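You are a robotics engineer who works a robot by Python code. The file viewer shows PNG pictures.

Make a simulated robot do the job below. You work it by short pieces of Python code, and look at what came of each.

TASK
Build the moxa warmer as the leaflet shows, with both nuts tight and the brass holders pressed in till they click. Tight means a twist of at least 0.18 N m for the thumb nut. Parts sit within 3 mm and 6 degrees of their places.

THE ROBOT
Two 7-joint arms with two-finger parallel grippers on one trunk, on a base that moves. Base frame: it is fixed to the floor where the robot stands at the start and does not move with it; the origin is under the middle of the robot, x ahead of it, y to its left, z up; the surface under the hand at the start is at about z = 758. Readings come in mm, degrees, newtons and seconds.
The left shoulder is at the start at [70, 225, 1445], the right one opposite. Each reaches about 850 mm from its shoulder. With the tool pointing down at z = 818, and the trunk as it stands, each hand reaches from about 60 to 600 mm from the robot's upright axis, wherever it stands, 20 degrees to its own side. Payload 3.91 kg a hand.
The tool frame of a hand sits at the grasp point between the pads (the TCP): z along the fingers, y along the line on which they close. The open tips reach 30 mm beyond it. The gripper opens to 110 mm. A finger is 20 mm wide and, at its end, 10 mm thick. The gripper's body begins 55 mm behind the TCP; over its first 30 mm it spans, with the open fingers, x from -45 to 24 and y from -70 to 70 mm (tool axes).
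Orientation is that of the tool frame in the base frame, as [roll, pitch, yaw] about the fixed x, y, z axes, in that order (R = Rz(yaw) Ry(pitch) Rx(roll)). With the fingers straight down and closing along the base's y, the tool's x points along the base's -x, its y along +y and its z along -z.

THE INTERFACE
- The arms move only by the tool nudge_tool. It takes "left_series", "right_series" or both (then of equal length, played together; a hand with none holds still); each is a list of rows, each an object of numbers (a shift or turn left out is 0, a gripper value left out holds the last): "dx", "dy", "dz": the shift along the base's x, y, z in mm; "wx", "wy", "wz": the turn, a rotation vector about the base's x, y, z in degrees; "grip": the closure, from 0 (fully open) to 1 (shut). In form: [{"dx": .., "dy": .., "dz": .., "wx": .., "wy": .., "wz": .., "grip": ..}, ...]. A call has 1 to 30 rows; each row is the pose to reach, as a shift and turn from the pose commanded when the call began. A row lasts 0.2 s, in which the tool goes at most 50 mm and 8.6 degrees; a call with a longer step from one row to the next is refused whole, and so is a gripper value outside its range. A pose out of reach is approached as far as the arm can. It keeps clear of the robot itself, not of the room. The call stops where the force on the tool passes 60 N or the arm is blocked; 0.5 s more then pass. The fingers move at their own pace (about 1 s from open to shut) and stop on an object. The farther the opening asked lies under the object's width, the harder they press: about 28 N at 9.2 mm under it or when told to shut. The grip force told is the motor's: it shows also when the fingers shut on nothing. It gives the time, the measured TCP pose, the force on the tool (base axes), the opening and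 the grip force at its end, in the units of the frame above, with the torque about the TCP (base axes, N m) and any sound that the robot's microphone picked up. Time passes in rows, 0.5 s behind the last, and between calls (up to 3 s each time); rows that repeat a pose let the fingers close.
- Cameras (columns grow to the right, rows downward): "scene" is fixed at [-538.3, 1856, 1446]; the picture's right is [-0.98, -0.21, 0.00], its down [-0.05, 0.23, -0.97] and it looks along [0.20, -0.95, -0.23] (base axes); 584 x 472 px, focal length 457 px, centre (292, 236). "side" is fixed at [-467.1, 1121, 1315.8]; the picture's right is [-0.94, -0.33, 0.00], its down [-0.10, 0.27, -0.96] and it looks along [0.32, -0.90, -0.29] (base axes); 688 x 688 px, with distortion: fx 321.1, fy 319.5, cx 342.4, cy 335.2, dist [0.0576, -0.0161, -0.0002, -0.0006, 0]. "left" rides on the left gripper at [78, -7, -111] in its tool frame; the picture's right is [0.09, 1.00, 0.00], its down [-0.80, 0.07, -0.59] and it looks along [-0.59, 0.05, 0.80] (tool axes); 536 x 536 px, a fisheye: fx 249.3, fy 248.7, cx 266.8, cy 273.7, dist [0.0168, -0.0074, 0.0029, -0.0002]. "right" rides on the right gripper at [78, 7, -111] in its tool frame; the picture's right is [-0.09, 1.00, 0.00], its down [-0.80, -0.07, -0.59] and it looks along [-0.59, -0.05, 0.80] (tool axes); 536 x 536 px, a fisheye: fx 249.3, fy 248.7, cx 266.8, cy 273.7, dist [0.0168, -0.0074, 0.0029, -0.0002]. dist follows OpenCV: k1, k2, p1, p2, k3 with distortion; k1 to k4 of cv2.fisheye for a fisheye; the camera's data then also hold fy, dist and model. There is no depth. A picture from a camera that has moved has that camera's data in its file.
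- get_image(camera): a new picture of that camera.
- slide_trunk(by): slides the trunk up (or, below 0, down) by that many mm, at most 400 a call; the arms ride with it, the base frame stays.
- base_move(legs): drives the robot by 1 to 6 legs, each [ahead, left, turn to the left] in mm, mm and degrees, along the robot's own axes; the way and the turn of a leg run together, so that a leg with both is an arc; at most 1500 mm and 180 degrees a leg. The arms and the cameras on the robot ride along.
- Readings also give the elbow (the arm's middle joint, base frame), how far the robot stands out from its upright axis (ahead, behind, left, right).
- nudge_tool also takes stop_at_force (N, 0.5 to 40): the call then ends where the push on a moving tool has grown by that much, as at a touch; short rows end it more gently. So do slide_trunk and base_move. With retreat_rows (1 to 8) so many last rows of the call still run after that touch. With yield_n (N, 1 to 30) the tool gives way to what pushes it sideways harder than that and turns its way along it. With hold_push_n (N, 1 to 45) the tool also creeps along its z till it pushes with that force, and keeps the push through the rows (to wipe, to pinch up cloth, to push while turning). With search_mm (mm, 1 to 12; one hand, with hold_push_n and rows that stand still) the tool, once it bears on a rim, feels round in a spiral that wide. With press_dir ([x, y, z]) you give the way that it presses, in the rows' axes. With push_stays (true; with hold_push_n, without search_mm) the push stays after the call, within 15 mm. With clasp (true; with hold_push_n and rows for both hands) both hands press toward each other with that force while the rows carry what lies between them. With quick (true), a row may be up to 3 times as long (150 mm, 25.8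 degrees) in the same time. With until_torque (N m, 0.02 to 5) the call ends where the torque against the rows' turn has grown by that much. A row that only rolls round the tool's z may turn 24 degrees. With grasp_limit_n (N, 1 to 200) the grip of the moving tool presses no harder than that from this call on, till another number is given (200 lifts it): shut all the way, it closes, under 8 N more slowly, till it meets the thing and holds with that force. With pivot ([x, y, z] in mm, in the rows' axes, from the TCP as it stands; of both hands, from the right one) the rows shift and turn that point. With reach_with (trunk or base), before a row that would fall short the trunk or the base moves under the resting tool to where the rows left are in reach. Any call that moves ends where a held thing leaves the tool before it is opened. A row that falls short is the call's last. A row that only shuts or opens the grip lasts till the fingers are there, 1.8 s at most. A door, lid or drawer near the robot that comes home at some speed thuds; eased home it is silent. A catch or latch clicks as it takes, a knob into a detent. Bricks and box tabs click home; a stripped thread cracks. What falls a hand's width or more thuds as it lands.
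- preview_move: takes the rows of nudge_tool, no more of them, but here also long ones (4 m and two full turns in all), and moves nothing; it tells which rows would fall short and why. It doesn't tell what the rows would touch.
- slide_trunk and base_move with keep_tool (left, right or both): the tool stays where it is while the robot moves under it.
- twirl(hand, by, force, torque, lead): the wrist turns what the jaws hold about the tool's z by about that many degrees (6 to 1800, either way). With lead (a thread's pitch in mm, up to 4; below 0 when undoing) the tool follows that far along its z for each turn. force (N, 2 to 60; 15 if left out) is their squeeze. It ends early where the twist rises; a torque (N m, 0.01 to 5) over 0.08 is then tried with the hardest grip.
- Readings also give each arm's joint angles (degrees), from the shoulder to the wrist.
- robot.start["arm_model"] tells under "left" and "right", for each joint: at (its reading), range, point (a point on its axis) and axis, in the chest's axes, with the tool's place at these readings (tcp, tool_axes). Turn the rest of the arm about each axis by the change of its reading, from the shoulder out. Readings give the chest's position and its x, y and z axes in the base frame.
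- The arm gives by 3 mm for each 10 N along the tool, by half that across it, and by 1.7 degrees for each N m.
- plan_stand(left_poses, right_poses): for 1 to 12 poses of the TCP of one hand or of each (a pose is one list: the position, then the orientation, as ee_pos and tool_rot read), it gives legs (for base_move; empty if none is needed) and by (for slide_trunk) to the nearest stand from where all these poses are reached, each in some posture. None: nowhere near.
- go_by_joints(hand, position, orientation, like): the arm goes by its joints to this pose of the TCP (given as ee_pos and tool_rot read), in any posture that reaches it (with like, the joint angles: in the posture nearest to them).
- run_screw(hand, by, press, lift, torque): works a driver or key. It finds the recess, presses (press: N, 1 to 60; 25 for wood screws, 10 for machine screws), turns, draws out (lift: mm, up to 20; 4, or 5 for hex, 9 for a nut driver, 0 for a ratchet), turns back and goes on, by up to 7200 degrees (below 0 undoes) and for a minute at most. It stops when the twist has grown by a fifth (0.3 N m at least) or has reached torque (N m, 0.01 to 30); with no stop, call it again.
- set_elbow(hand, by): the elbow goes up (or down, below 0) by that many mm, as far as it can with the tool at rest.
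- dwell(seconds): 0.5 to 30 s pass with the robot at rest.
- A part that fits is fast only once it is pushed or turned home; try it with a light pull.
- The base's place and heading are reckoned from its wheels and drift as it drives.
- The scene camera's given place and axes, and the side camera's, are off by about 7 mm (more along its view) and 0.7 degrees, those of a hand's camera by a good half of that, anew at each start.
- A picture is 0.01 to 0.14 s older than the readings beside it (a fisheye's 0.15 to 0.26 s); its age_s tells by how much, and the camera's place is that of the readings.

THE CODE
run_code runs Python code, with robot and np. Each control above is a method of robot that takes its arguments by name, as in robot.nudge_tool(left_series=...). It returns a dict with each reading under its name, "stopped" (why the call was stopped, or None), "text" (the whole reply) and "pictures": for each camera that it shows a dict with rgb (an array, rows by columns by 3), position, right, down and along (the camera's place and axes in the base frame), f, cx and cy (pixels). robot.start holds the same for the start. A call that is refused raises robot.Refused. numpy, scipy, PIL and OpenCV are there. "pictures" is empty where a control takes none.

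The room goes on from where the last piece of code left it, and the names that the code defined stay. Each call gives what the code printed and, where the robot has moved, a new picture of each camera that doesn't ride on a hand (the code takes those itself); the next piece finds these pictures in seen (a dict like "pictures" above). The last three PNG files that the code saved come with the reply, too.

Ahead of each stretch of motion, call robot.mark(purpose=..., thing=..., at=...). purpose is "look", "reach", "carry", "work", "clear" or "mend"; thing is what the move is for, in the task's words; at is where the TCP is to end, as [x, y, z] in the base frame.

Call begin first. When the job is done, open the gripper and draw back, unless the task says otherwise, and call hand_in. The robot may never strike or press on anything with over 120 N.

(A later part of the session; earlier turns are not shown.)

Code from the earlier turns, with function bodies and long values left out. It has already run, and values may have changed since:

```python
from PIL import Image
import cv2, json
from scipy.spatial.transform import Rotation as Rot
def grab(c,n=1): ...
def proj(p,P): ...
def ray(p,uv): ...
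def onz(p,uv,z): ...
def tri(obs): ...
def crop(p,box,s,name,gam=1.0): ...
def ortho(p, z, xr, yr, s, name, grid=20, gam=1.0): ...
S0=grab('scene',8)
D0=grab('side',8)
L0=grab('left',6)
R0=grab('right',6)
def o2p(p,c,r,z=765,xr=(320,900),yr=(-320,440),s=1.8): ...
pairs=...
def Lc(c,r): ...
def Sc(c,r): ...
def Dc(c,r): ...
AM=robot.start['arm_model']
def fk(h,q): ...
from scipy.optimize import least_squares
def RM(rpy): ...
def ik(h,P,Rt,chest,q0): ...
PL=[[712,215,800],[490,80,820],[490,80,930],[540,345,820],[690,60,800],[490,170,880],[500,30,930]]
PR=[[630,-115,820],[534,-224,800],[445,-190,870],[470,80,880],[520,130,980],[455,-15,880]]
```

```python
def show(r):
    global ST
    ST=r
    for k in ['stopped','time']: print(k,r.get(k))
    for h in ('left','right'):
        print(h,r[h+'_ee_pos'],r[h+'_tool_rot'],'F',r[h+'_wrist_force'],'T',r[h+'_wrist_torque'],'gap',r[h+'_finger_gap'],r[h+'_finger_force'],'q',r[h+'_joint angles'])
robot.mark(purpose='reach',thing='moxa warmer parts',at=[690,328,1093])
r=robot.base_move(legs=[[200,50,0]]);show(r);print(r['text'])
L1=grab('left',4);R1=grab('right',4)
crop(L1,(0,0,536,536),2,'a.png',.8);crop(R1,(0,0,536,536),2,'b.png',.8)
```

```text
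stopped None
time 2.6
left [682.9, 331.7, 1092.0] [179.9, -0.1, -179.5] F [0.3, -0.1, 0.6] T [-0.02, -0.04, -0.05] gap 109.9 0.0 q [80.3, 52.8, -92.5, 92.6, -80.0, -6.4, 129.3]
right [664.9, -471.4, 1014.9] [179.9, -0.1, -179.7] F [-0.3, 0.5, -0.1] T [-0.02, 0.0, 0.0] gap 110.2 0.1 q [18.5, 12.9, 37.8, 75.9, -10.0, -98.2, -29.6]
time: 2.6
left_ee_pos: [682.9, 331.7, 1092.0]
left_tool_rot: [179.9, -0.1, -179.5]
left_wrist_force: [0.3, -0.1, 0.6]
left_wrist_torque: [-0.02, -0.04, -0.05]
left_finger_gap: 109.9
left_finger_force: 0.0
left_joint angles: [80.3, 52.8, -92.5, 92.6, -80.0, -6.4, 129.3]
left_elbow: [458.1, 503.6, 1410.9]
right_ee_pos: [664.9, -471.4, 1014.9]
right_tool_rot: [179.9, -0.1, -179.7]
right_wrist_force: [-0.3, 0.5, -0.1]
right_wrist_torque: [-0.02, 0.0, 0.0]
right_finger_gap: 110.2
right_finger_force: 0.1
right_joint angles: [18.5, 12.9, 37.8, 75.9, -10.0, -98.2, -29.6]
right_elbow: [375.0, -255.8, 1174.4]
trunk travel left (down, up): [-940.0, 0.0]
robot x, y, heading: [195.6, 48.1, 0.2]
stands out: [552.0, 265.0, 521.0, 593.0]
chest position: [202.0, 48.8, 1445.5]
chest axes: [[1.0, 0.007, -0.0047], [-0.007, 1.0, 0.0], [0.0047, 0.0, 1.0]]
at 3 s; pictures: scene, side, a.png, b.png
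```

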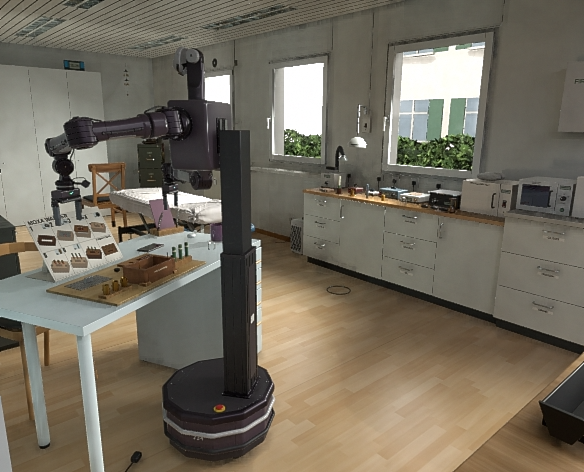

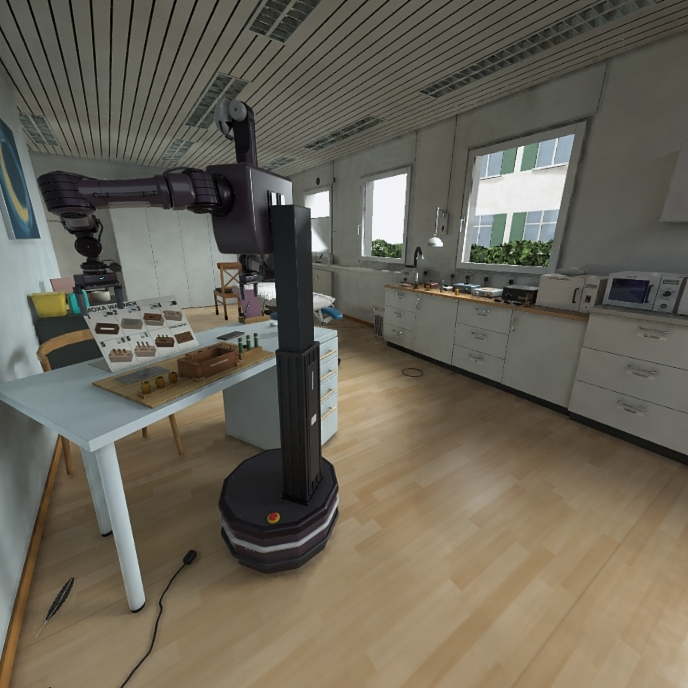

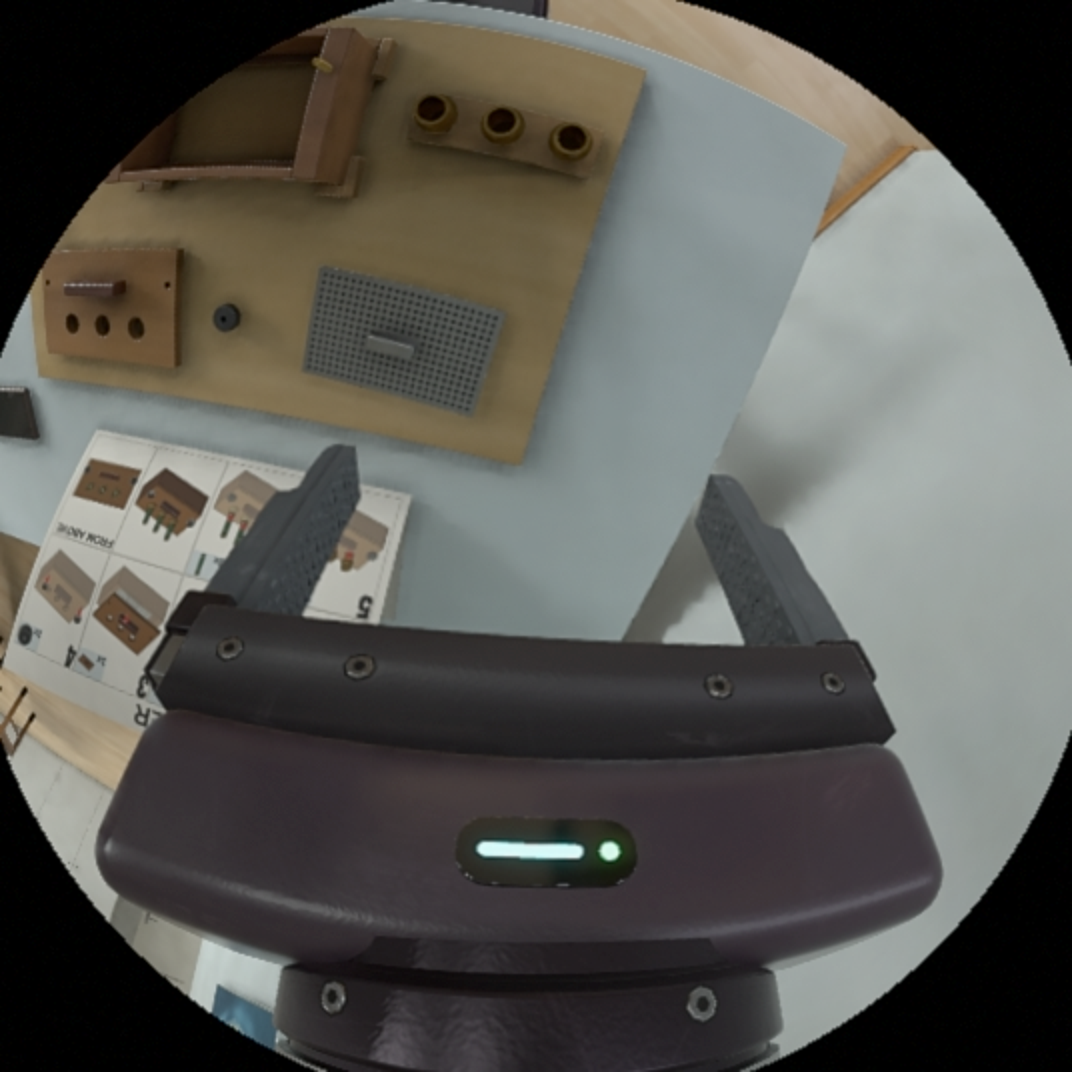

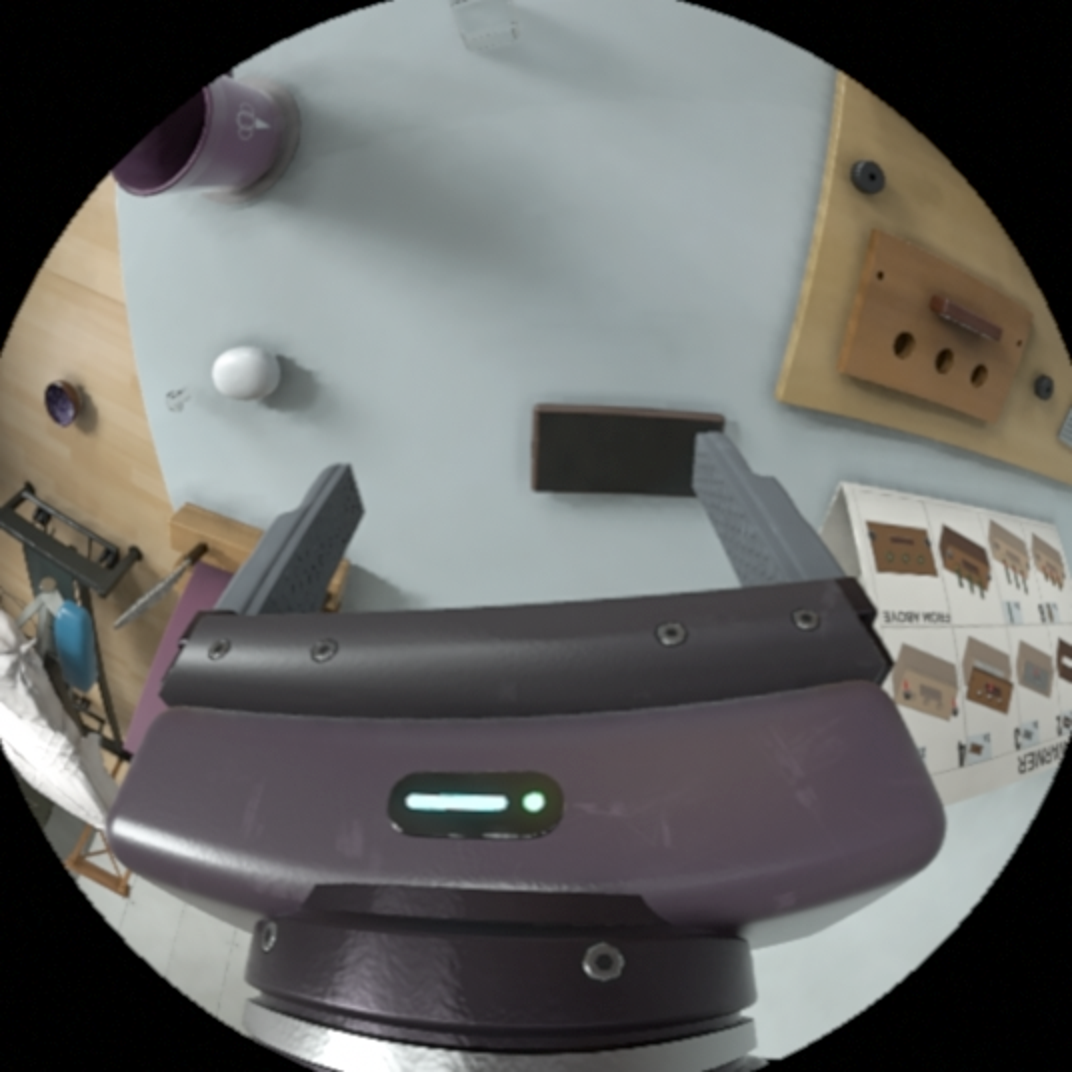

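```python
BR=tri([(L1,(98/2-.5,430/2-.5)),(R1,(842/2-.5,482/2-.5))]);BL=tri([(L1,(410/2-.5,495/2-.5)),(R1,(1056/2-.5,522/2-.5))]);print(BR,BL)
BR=BR[0];BL=BL[0]
ex=(BR-BL)/np.linalg.norm(BR-BL);fw=np.array([-ex[1],ex[0],0]);eu=fw*np.sin(np.radians(30))+np.array([0,0,np.cos(np.radians(30))])
def leaf(p,name,s=3):
    a=np.arange(-10,445,1/s);b=np.arange(320,-10,-1/s);B,A=np.meshgrid(b,a,indexing='ij')
    uv=proj(p,BL+A[...,None]*ex+B[...,None]*eu).astype(np.float32)
    Image.fromarray(cv2.remap(p['rgb'],uv[...,0],uv[...,1],cv2.INTER_CUBIC)).save(name)
D1=grab('side',6)
leaf(L1,'a.png');leaf(R1,'b.png');leaf(D1,'c.png')
```

```text
(array([ 799.7, -192.6,  762.4]), [[0.0, -0.3], [0.0, 0.4]]) (array([865.2, 221.9, 767.7]), [[0.2, -1.4], [-0.0, 1.1]])
at 3 s; pictures: a.png, b.png, c.png
```

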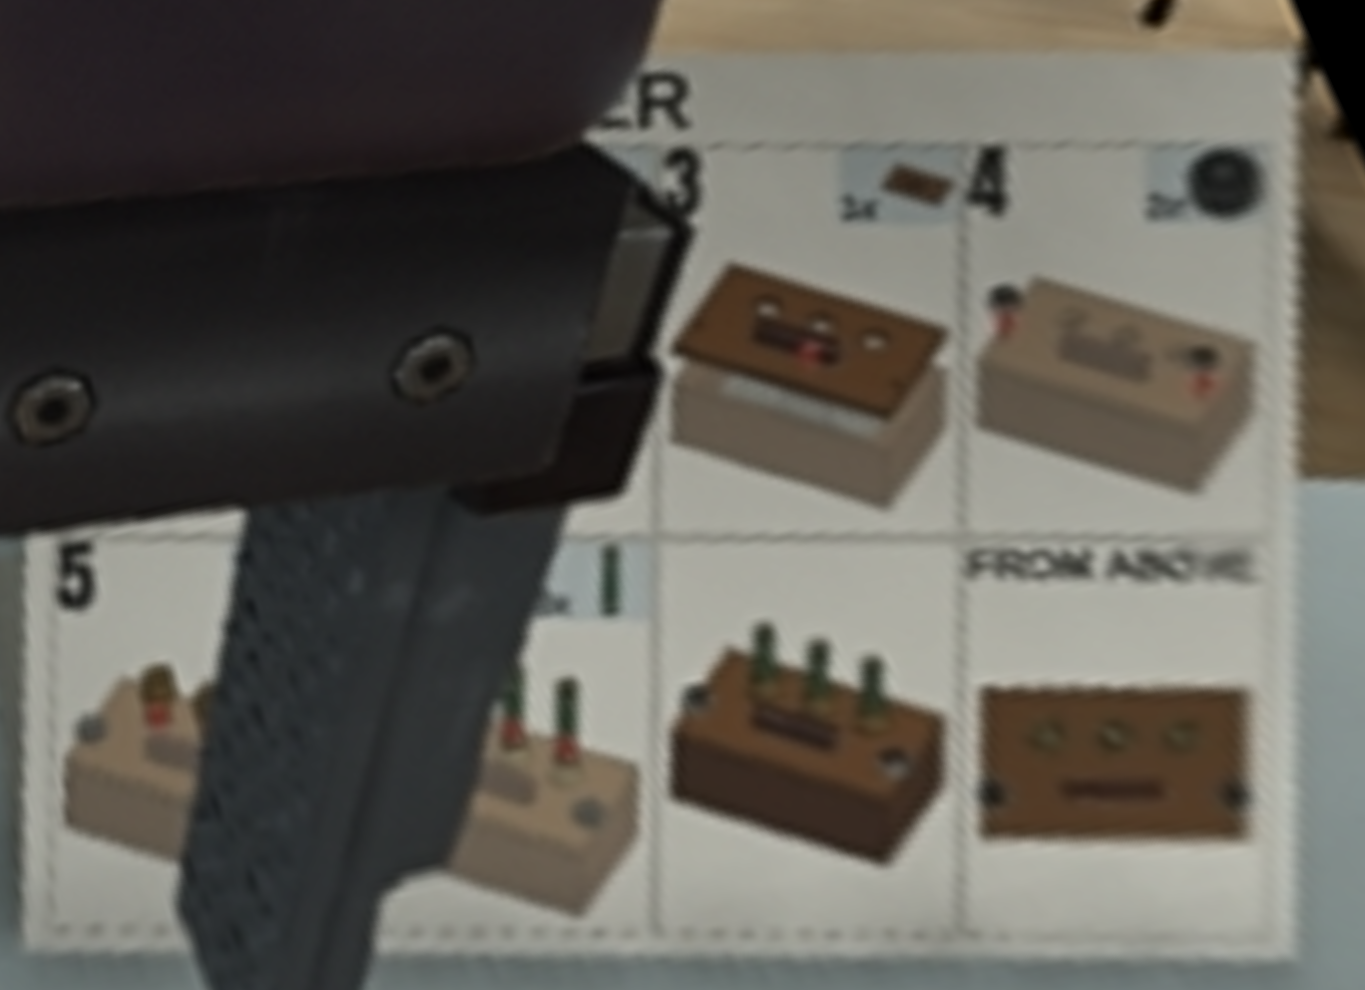

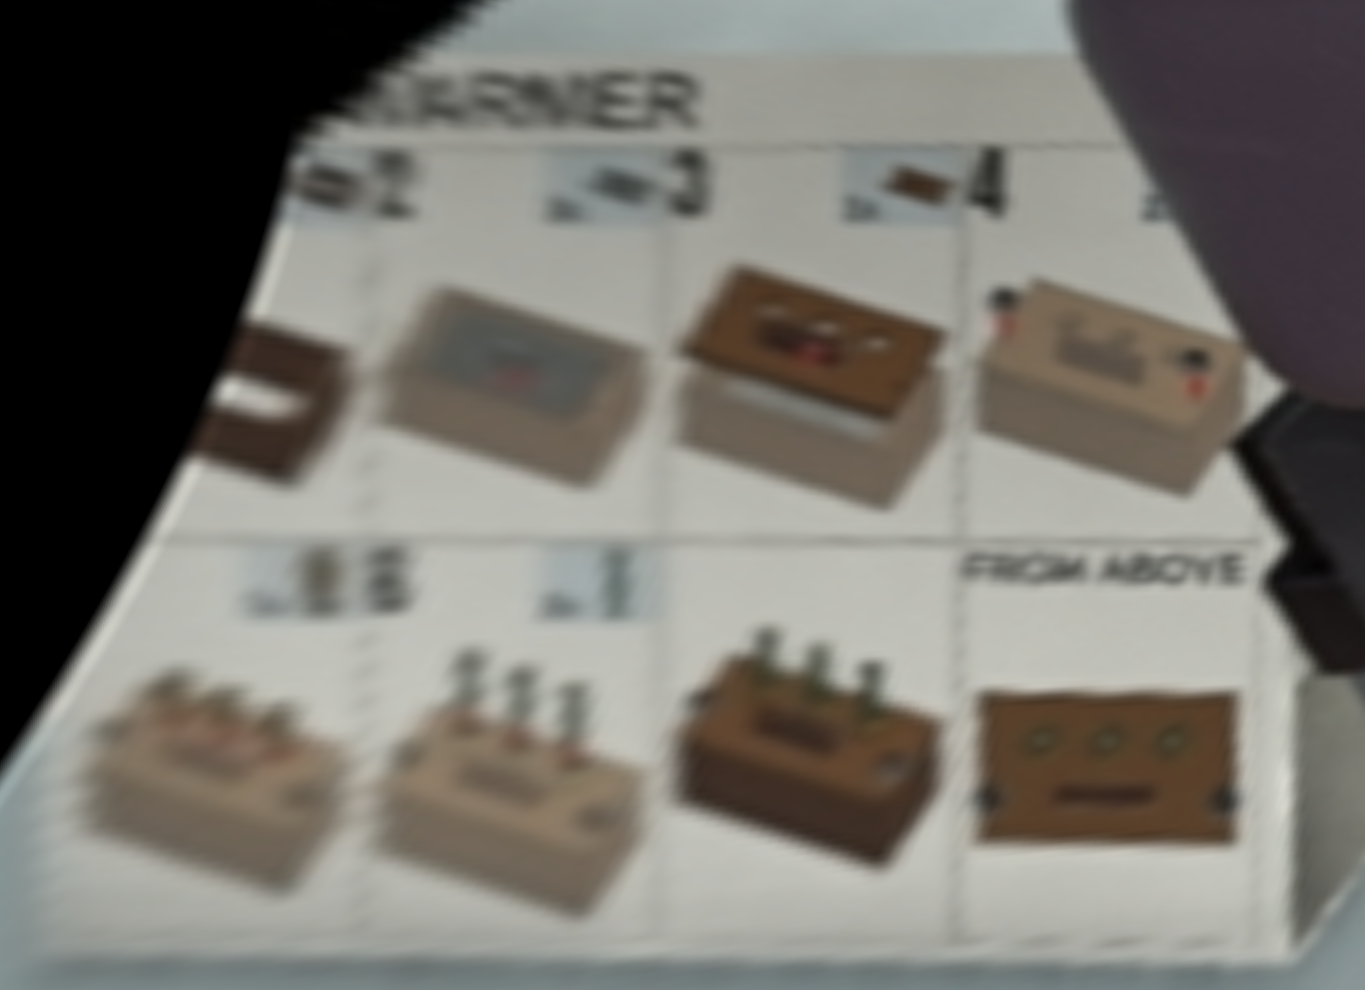

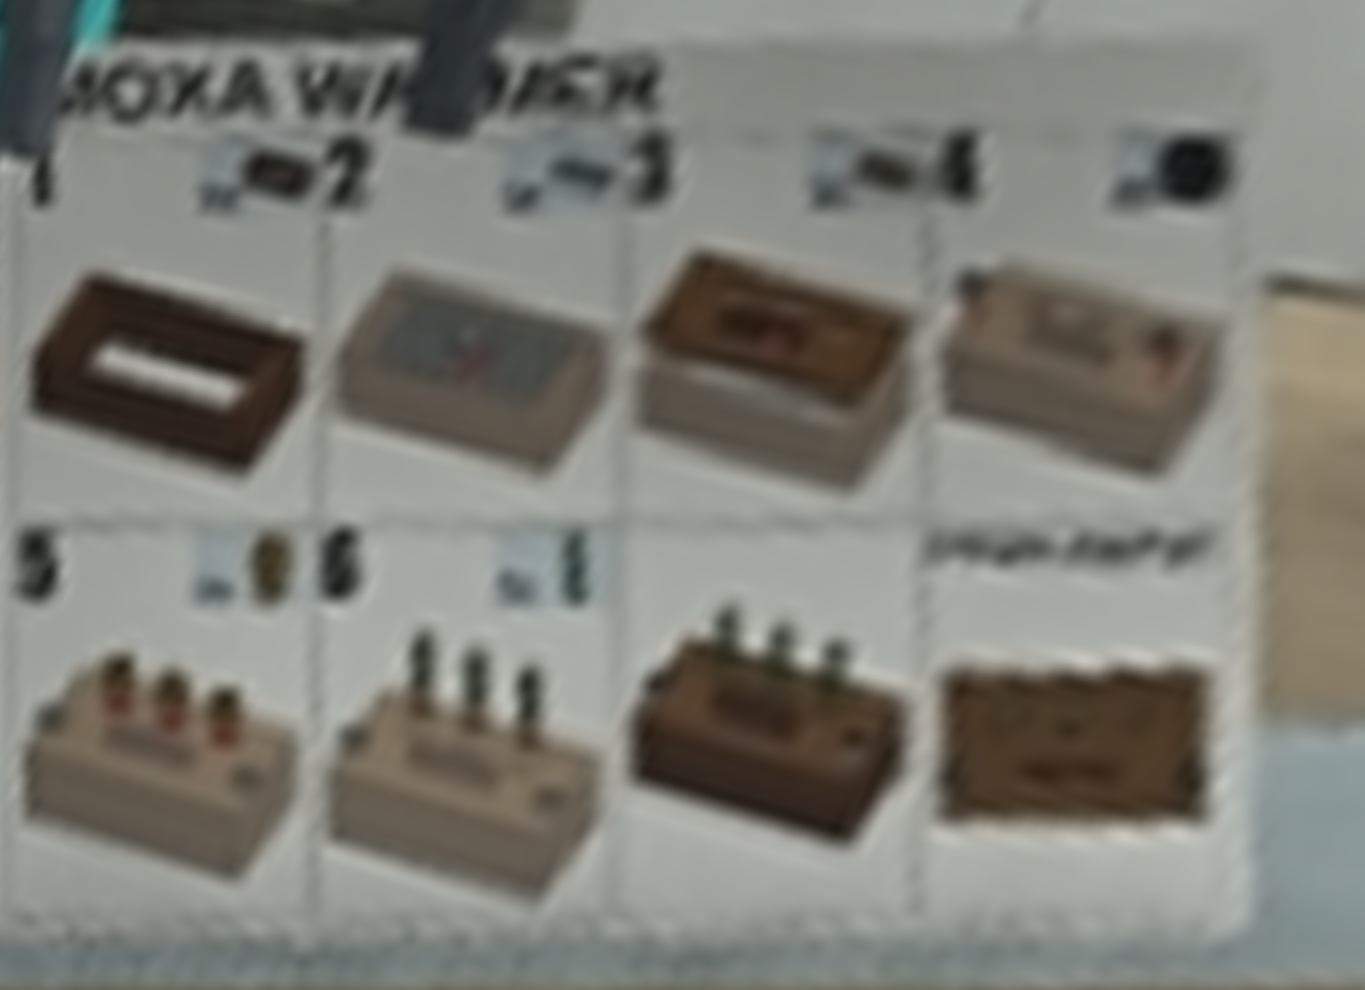

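```python
from scipy.spatial.transform import Slerp
from scipy.interpolate import PchipInterpolator
PICS={}
def state():
    r=robot.get_image(camera='left')
    return r
print(state().keys())
robot.mark(purpose='reach',thing='mesh',at=[683,332,992])
r=robot.slide_trunk(by=-100);show(r)
def snap(h,name,n=3):
    p=grab(h,n);p['hand']=h;p['tcp']=np.array(ST[h+'_ee_pos']);p['R']=RM(ST[h+'_tool_rot']);p['gap']=ST[h+'_finger_gap'];PICS[name]=p;return p
L2=snap('left','L2');R2=snap('right','R2')
for p in (L2,R2): print(p['R'].T@(p['position']-p['tcp']),p['R'].T@p['right'],p['R'].T@p['down'],p['R'].T@p['along'])
ortho(L2,770,(600,820),(0,340),4,'a.png',gam=.8)
ortho(R2,781,(500,760),(-260,100),3.6,'b.png',gam=.8)
ortho(L1,770,(600,820),(0,340),4,'c.png',gam=.8)
```

```text
dict_keys(['stopped', 'text', 'taken', 'pictures'])
stopped None
time 4.3
left [685.0, 331.8, 994.4] [179.9, 0.0, -179.5] F [-0.1, 0.0, 0.7] T [-0.01, 0.0, -0.02] gap 109.9 0.0 q [80.2, 52.8, -92.2, 92.4, -80.1, -6.4, 129.2]
right [663.6, -471.5, 915.3] [179.9, 0.0, -179.7] F [-0.7, 0.5, 0.3] T [-0.02, 0.01, 0.02] gap 110.2 0.1 q [18.4, 13.0, 36.8, 75.9, -6.5, -98.2, -32.2]
[  79.36242952   -6.61518007 -110.31171368] [0.08731082 0.99609851 0.00163852] [-0.80194405  0.07133971 -0.59307639] [-0.59097493  0.05043957  0.80518926]
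[  78.16751227    6.60344088 -111.18864418] [-8.75170334e-02  9.96155473e-01  8.38619680e-04] [-0.80203871 -0.07006533 -0.59312319] [-0.59084057 -0.05249958  0.8051096 ]
at 4 s; pictures: scene, side, a.png, b.png, c.png
```

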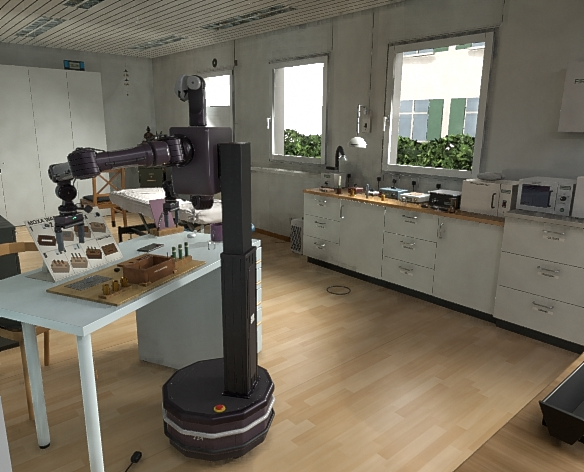

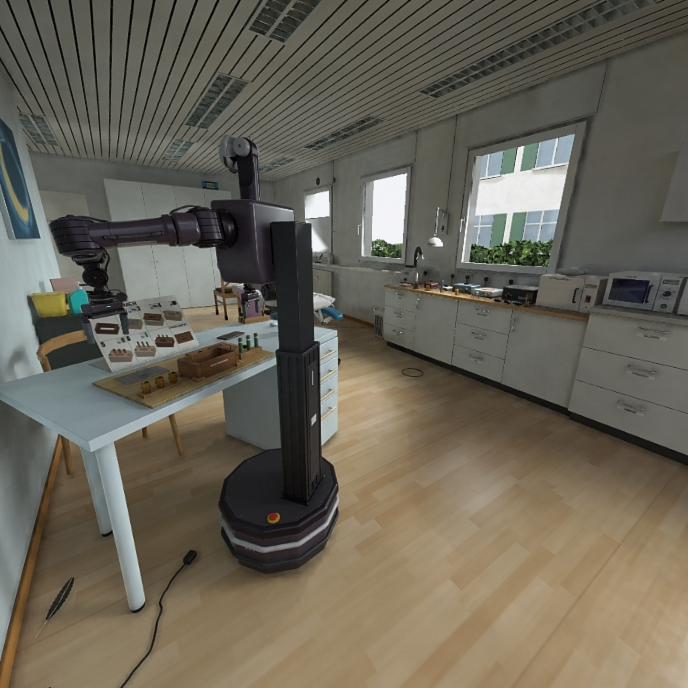

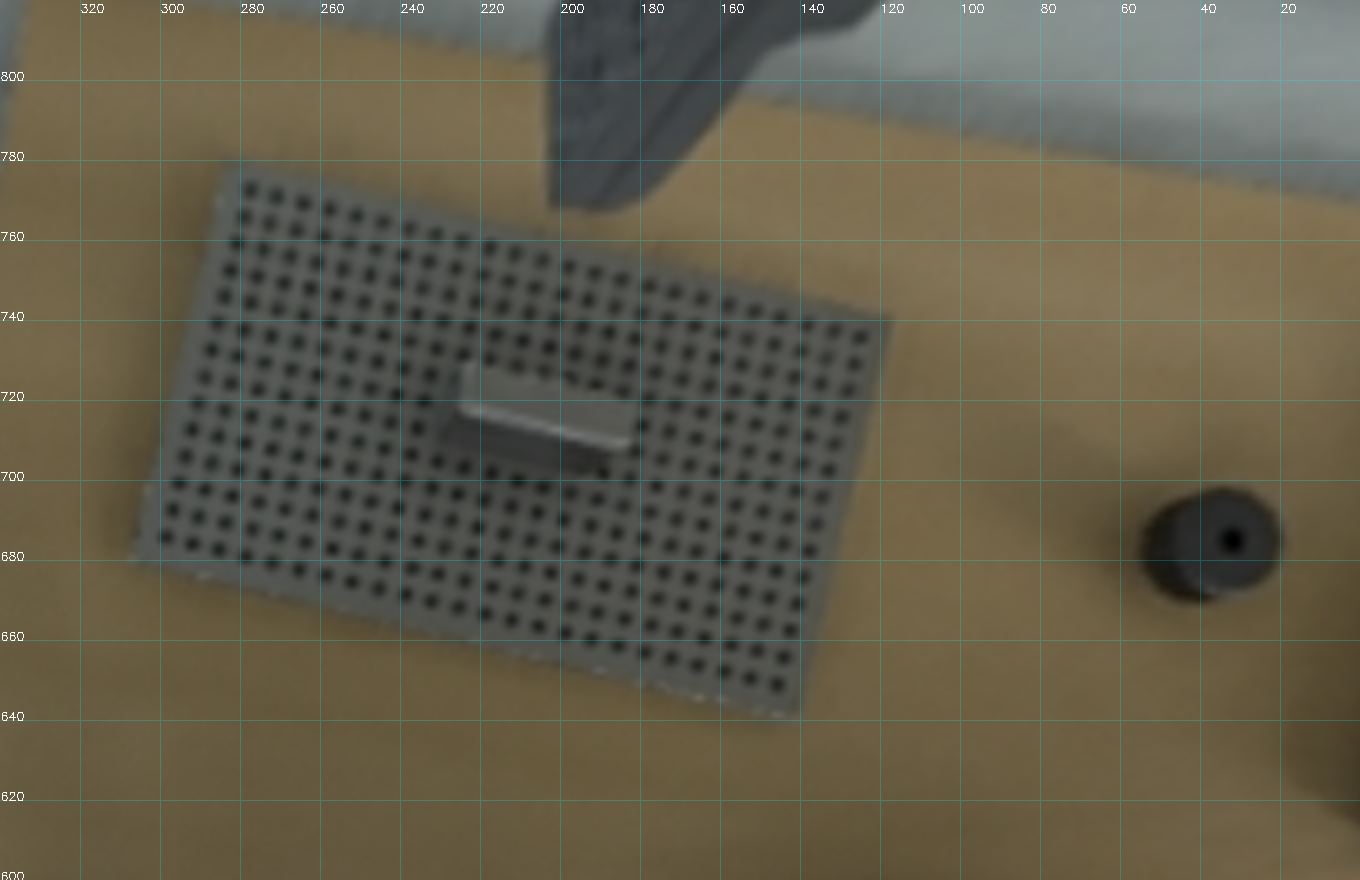

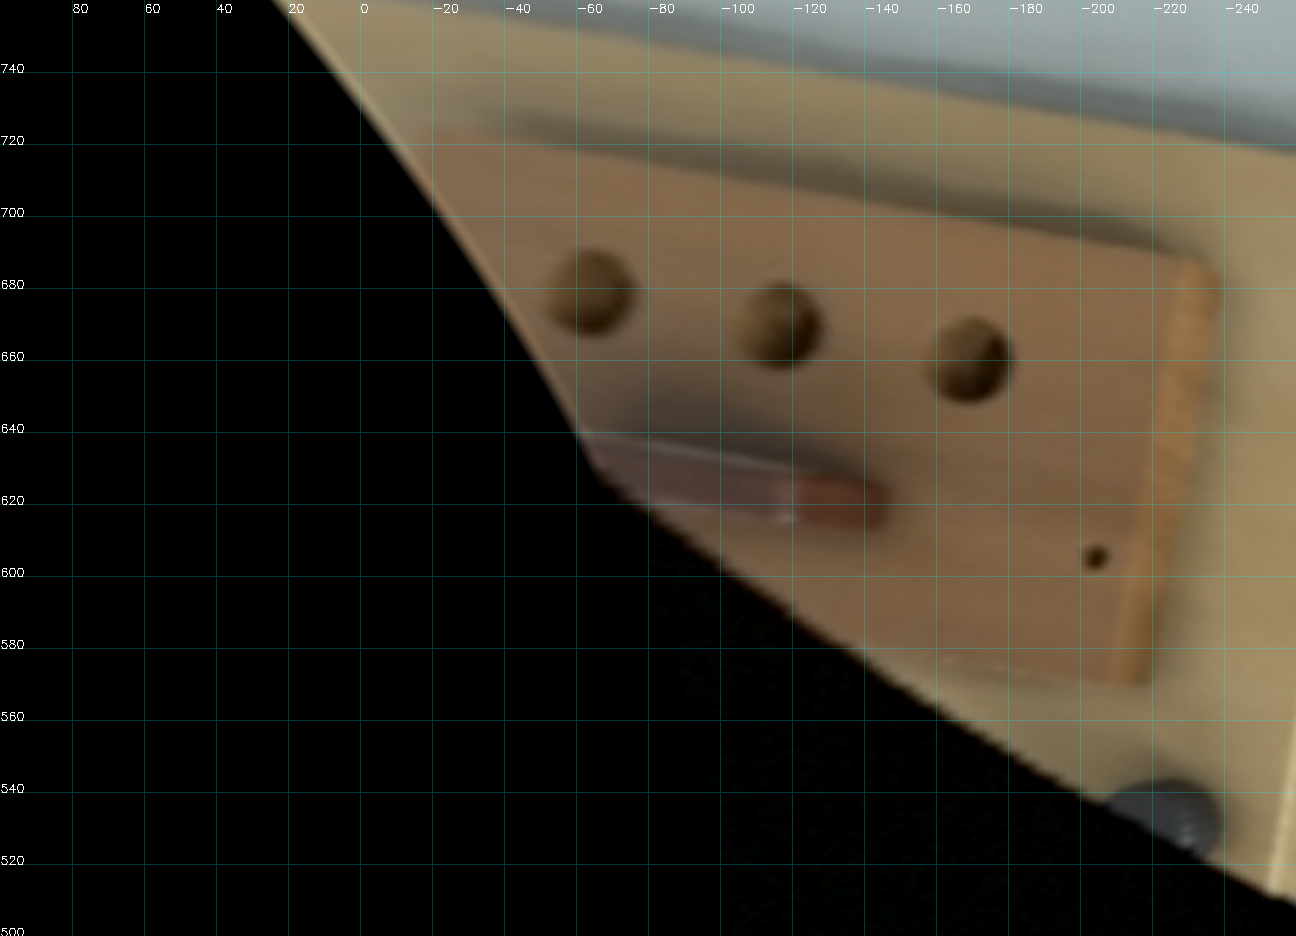

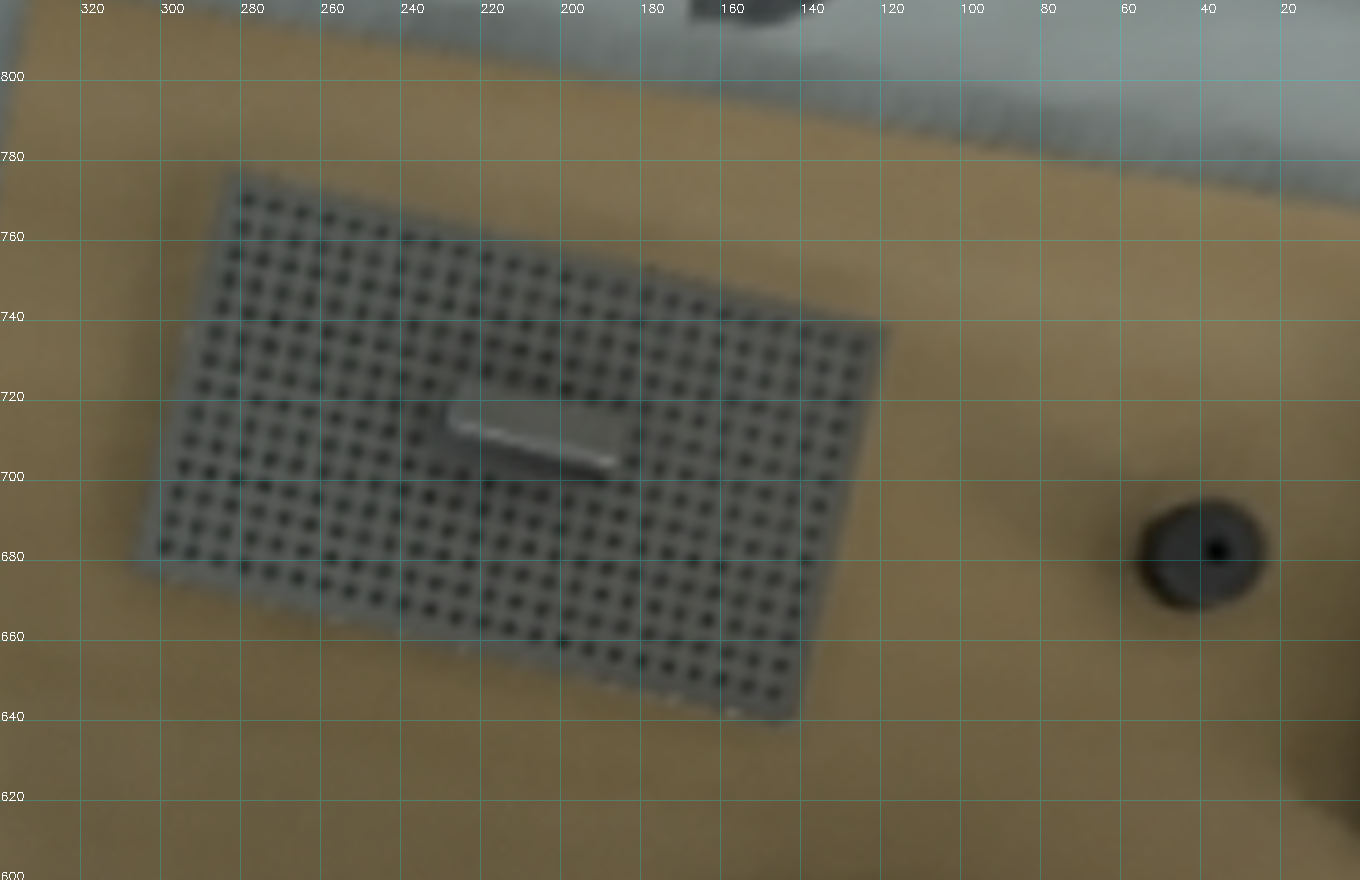

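```python
def pose(h): return np.array(ST[h+'_ee_pos'],float),RM(ST[h+'_tool_rot'])
def G(mm): return float(np.clip(1-mm/110.,0,1))
def path_rows(h,wps,yaw=None,gap=None,n=None,vmax=40.,Rt=None,rot_span=(0,1),grip_span=(0,1),blend=25):
    p0,R0_=pose(h)
    P=np.array([p0]+[np.array(w,float) for w in wps])
    # round the corners
    pts=[P[0]]
    for i in range(1,len(P)-1):
        a=P[i-1]-P[i];b=P[i+1]-P[i];d=min(blend,np.linalg.norm(a)/2,np.linalg.norm(b)/2)
        A=P[i]+a/np.linalg.norm(a)*d;B=P[i]+b/np.linalg.norm(b)*d
        for t in np.linspace(0,1,12): pts.append((1-t)**2*A+2*t*(1-t)*P[i]+t*t*B)
    pts.append(P[-1]);pts=np.array(pts)
    s=np.r_[0,np.cumsum(np.linalg.norm(np.diff(pts,axis=0),axis=1)+1e-9)]
    if Rt is None: Rt=RM([180,0,yaw]) if yaw is not None else R0_
    w=np.degrees(Rot.from_matrix(Rt@R0_.T).as_rotvec())
    def prof(t,a=.25):
        v=1/(1-a)
        return np.where(t<a,v*t*t/(2*a),np.where(t>1-a,1-v*(1-t)**2/(2*a),v*(t-a/2)))
    nmin=int(np.ceil(max(s[-1]/vmax*1.34,np.linalg.norm(w)/8.2*1.34/(rot_span[1]-rot_span[0]),2)))
    n=max(n or 0,nmin)
    rows=[];g0=G(ST[h+'_finger_gap'])
    for u in prof(np.arange(1,n+1)/n):
        d=np.array([np.interp(u*s[-1],s,pts[:,k]) for k in range(3)])-p0
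        ww=w*np.clip((u-rot_span[0])/(rot_span[1]-rot_span[0]),0,1)
        row=dict(dx=d[0],dy=d[1],dz=d[2],wx=ww[0],wy=ww[1],wz=ww[2])
        if gap is not None: row['grip']=g0+(G(gap)-g0)*np.clip((u-grip_span[0])/(grip_span[1]-grip_span[0]),0,1)
        rows.append({k:float(v) for k,v in row.items()})
    return rows
def run(h,rows,**kw):
    r=robot.nudge_tool(**{h+'_series':rows},**kw);show1(r,h);return r
def show1(r,h):
    global ST
    ST=r
    known=set(robot.start.keys())
    print('t',r['time'],'stopped:',r['stopped'],{k:v for k,v in r.items() if k not in known})
    print(' ',h,r[h+'_ee_pos'],r[h+'_tool_rot'],'F',r[h+'_wrist_force'],'T',r[h+'_wrist_torque'],'gap',r[h+'_finger_gap'],r[h+'_finger_force'],'q',r[h+'_joint angles'])
    ex=[l for l in r['text'].split('\n') if l.split(':')[0] not in r]
    if ex: print('  ',ex)
a=path_rows('left',[[710,212,865]],76.3,45,n=16,grip_span=(0,.7));b=path_rows('right',[[625,-108,880]],-100,45,n=16,grip_span=(0,.7))
n=max(len(a),len(b));a=path_rows('left',[[710,212,865]],76.3,45,n=n,grip_span=(0,.7));b=path_rows('right',[[625,-108,880]],-100,45,n=n,grip_span=(0,.7))
pv=robot.preview_move(left_series=a,right_series=b);print(n,pv['text'])
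```

```text
18 every row is in reach
at 4 s; pictures: scene, side
```

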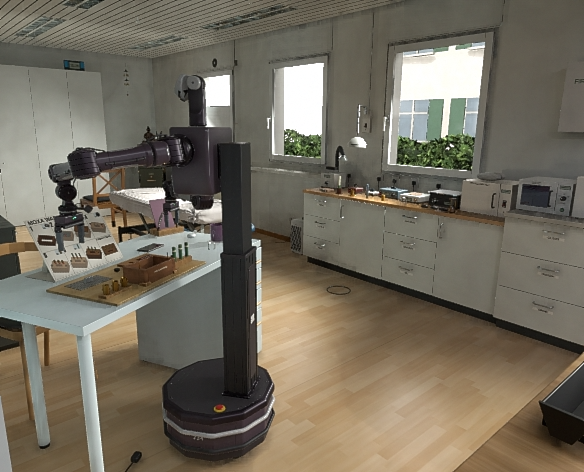

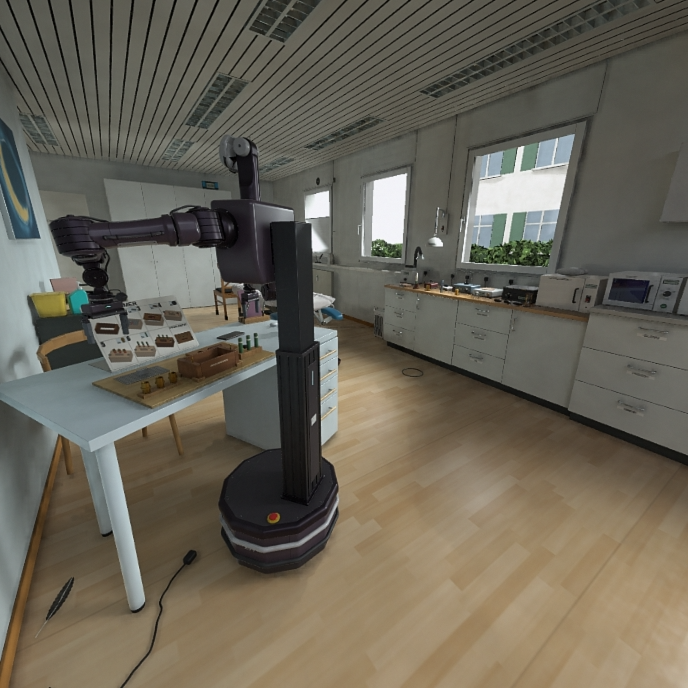

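```python
robot.mark(purpose='reach',thing='mesh and lid',at=[710,212,865])
r=robot.nudge_tool(left_series=a,right_series=b);show(r);print(r['chest position'],r['pictures'].keys())
L3=snap('left','L3');R3=snap('right','R3')
for p in (L3,R3): print(p['R'].T@(p['position']-p['tcp']))
crop(L3,(0,0,536,400),2.4,'a.png',.8);crop(R3,(0,0,536,400),2.4,'b.png',.8)
ortho(L3,770,(600,820),(0,340),4,'c.png',gam=.8)
```

```text
stopped None
time 9.1
left [708.7, 210.9, 864.7] [-179.9, 0.0, 76.5] F [-0.7, 0.6, -0.7] T [-0.03, -0.01, 0.01] gap 44.9 0.1 q [81.5, 23.7, -120.4, 73.7, -55.4, 1.3, 38.7]
right [624.1, -107.5, 880.5] [-179.8, -0.3, -100.1] F [-0.7, 0.3, 0.0] T [0.02, 0.0, 0.0] gap 45.0 0.1 q [-2.3, -4.6, -0.3, 99.5, -35.2, -98.5, -44.6]
[200.2, 48.7, 1344.5] dict_keys([])
[  80.43524394   -8.70650157 -111.18497364]
[  78.0882315     7.64680848 -110.32000916]
at 9 s; pictures: scene, side, a.png, b.png, c.png
```

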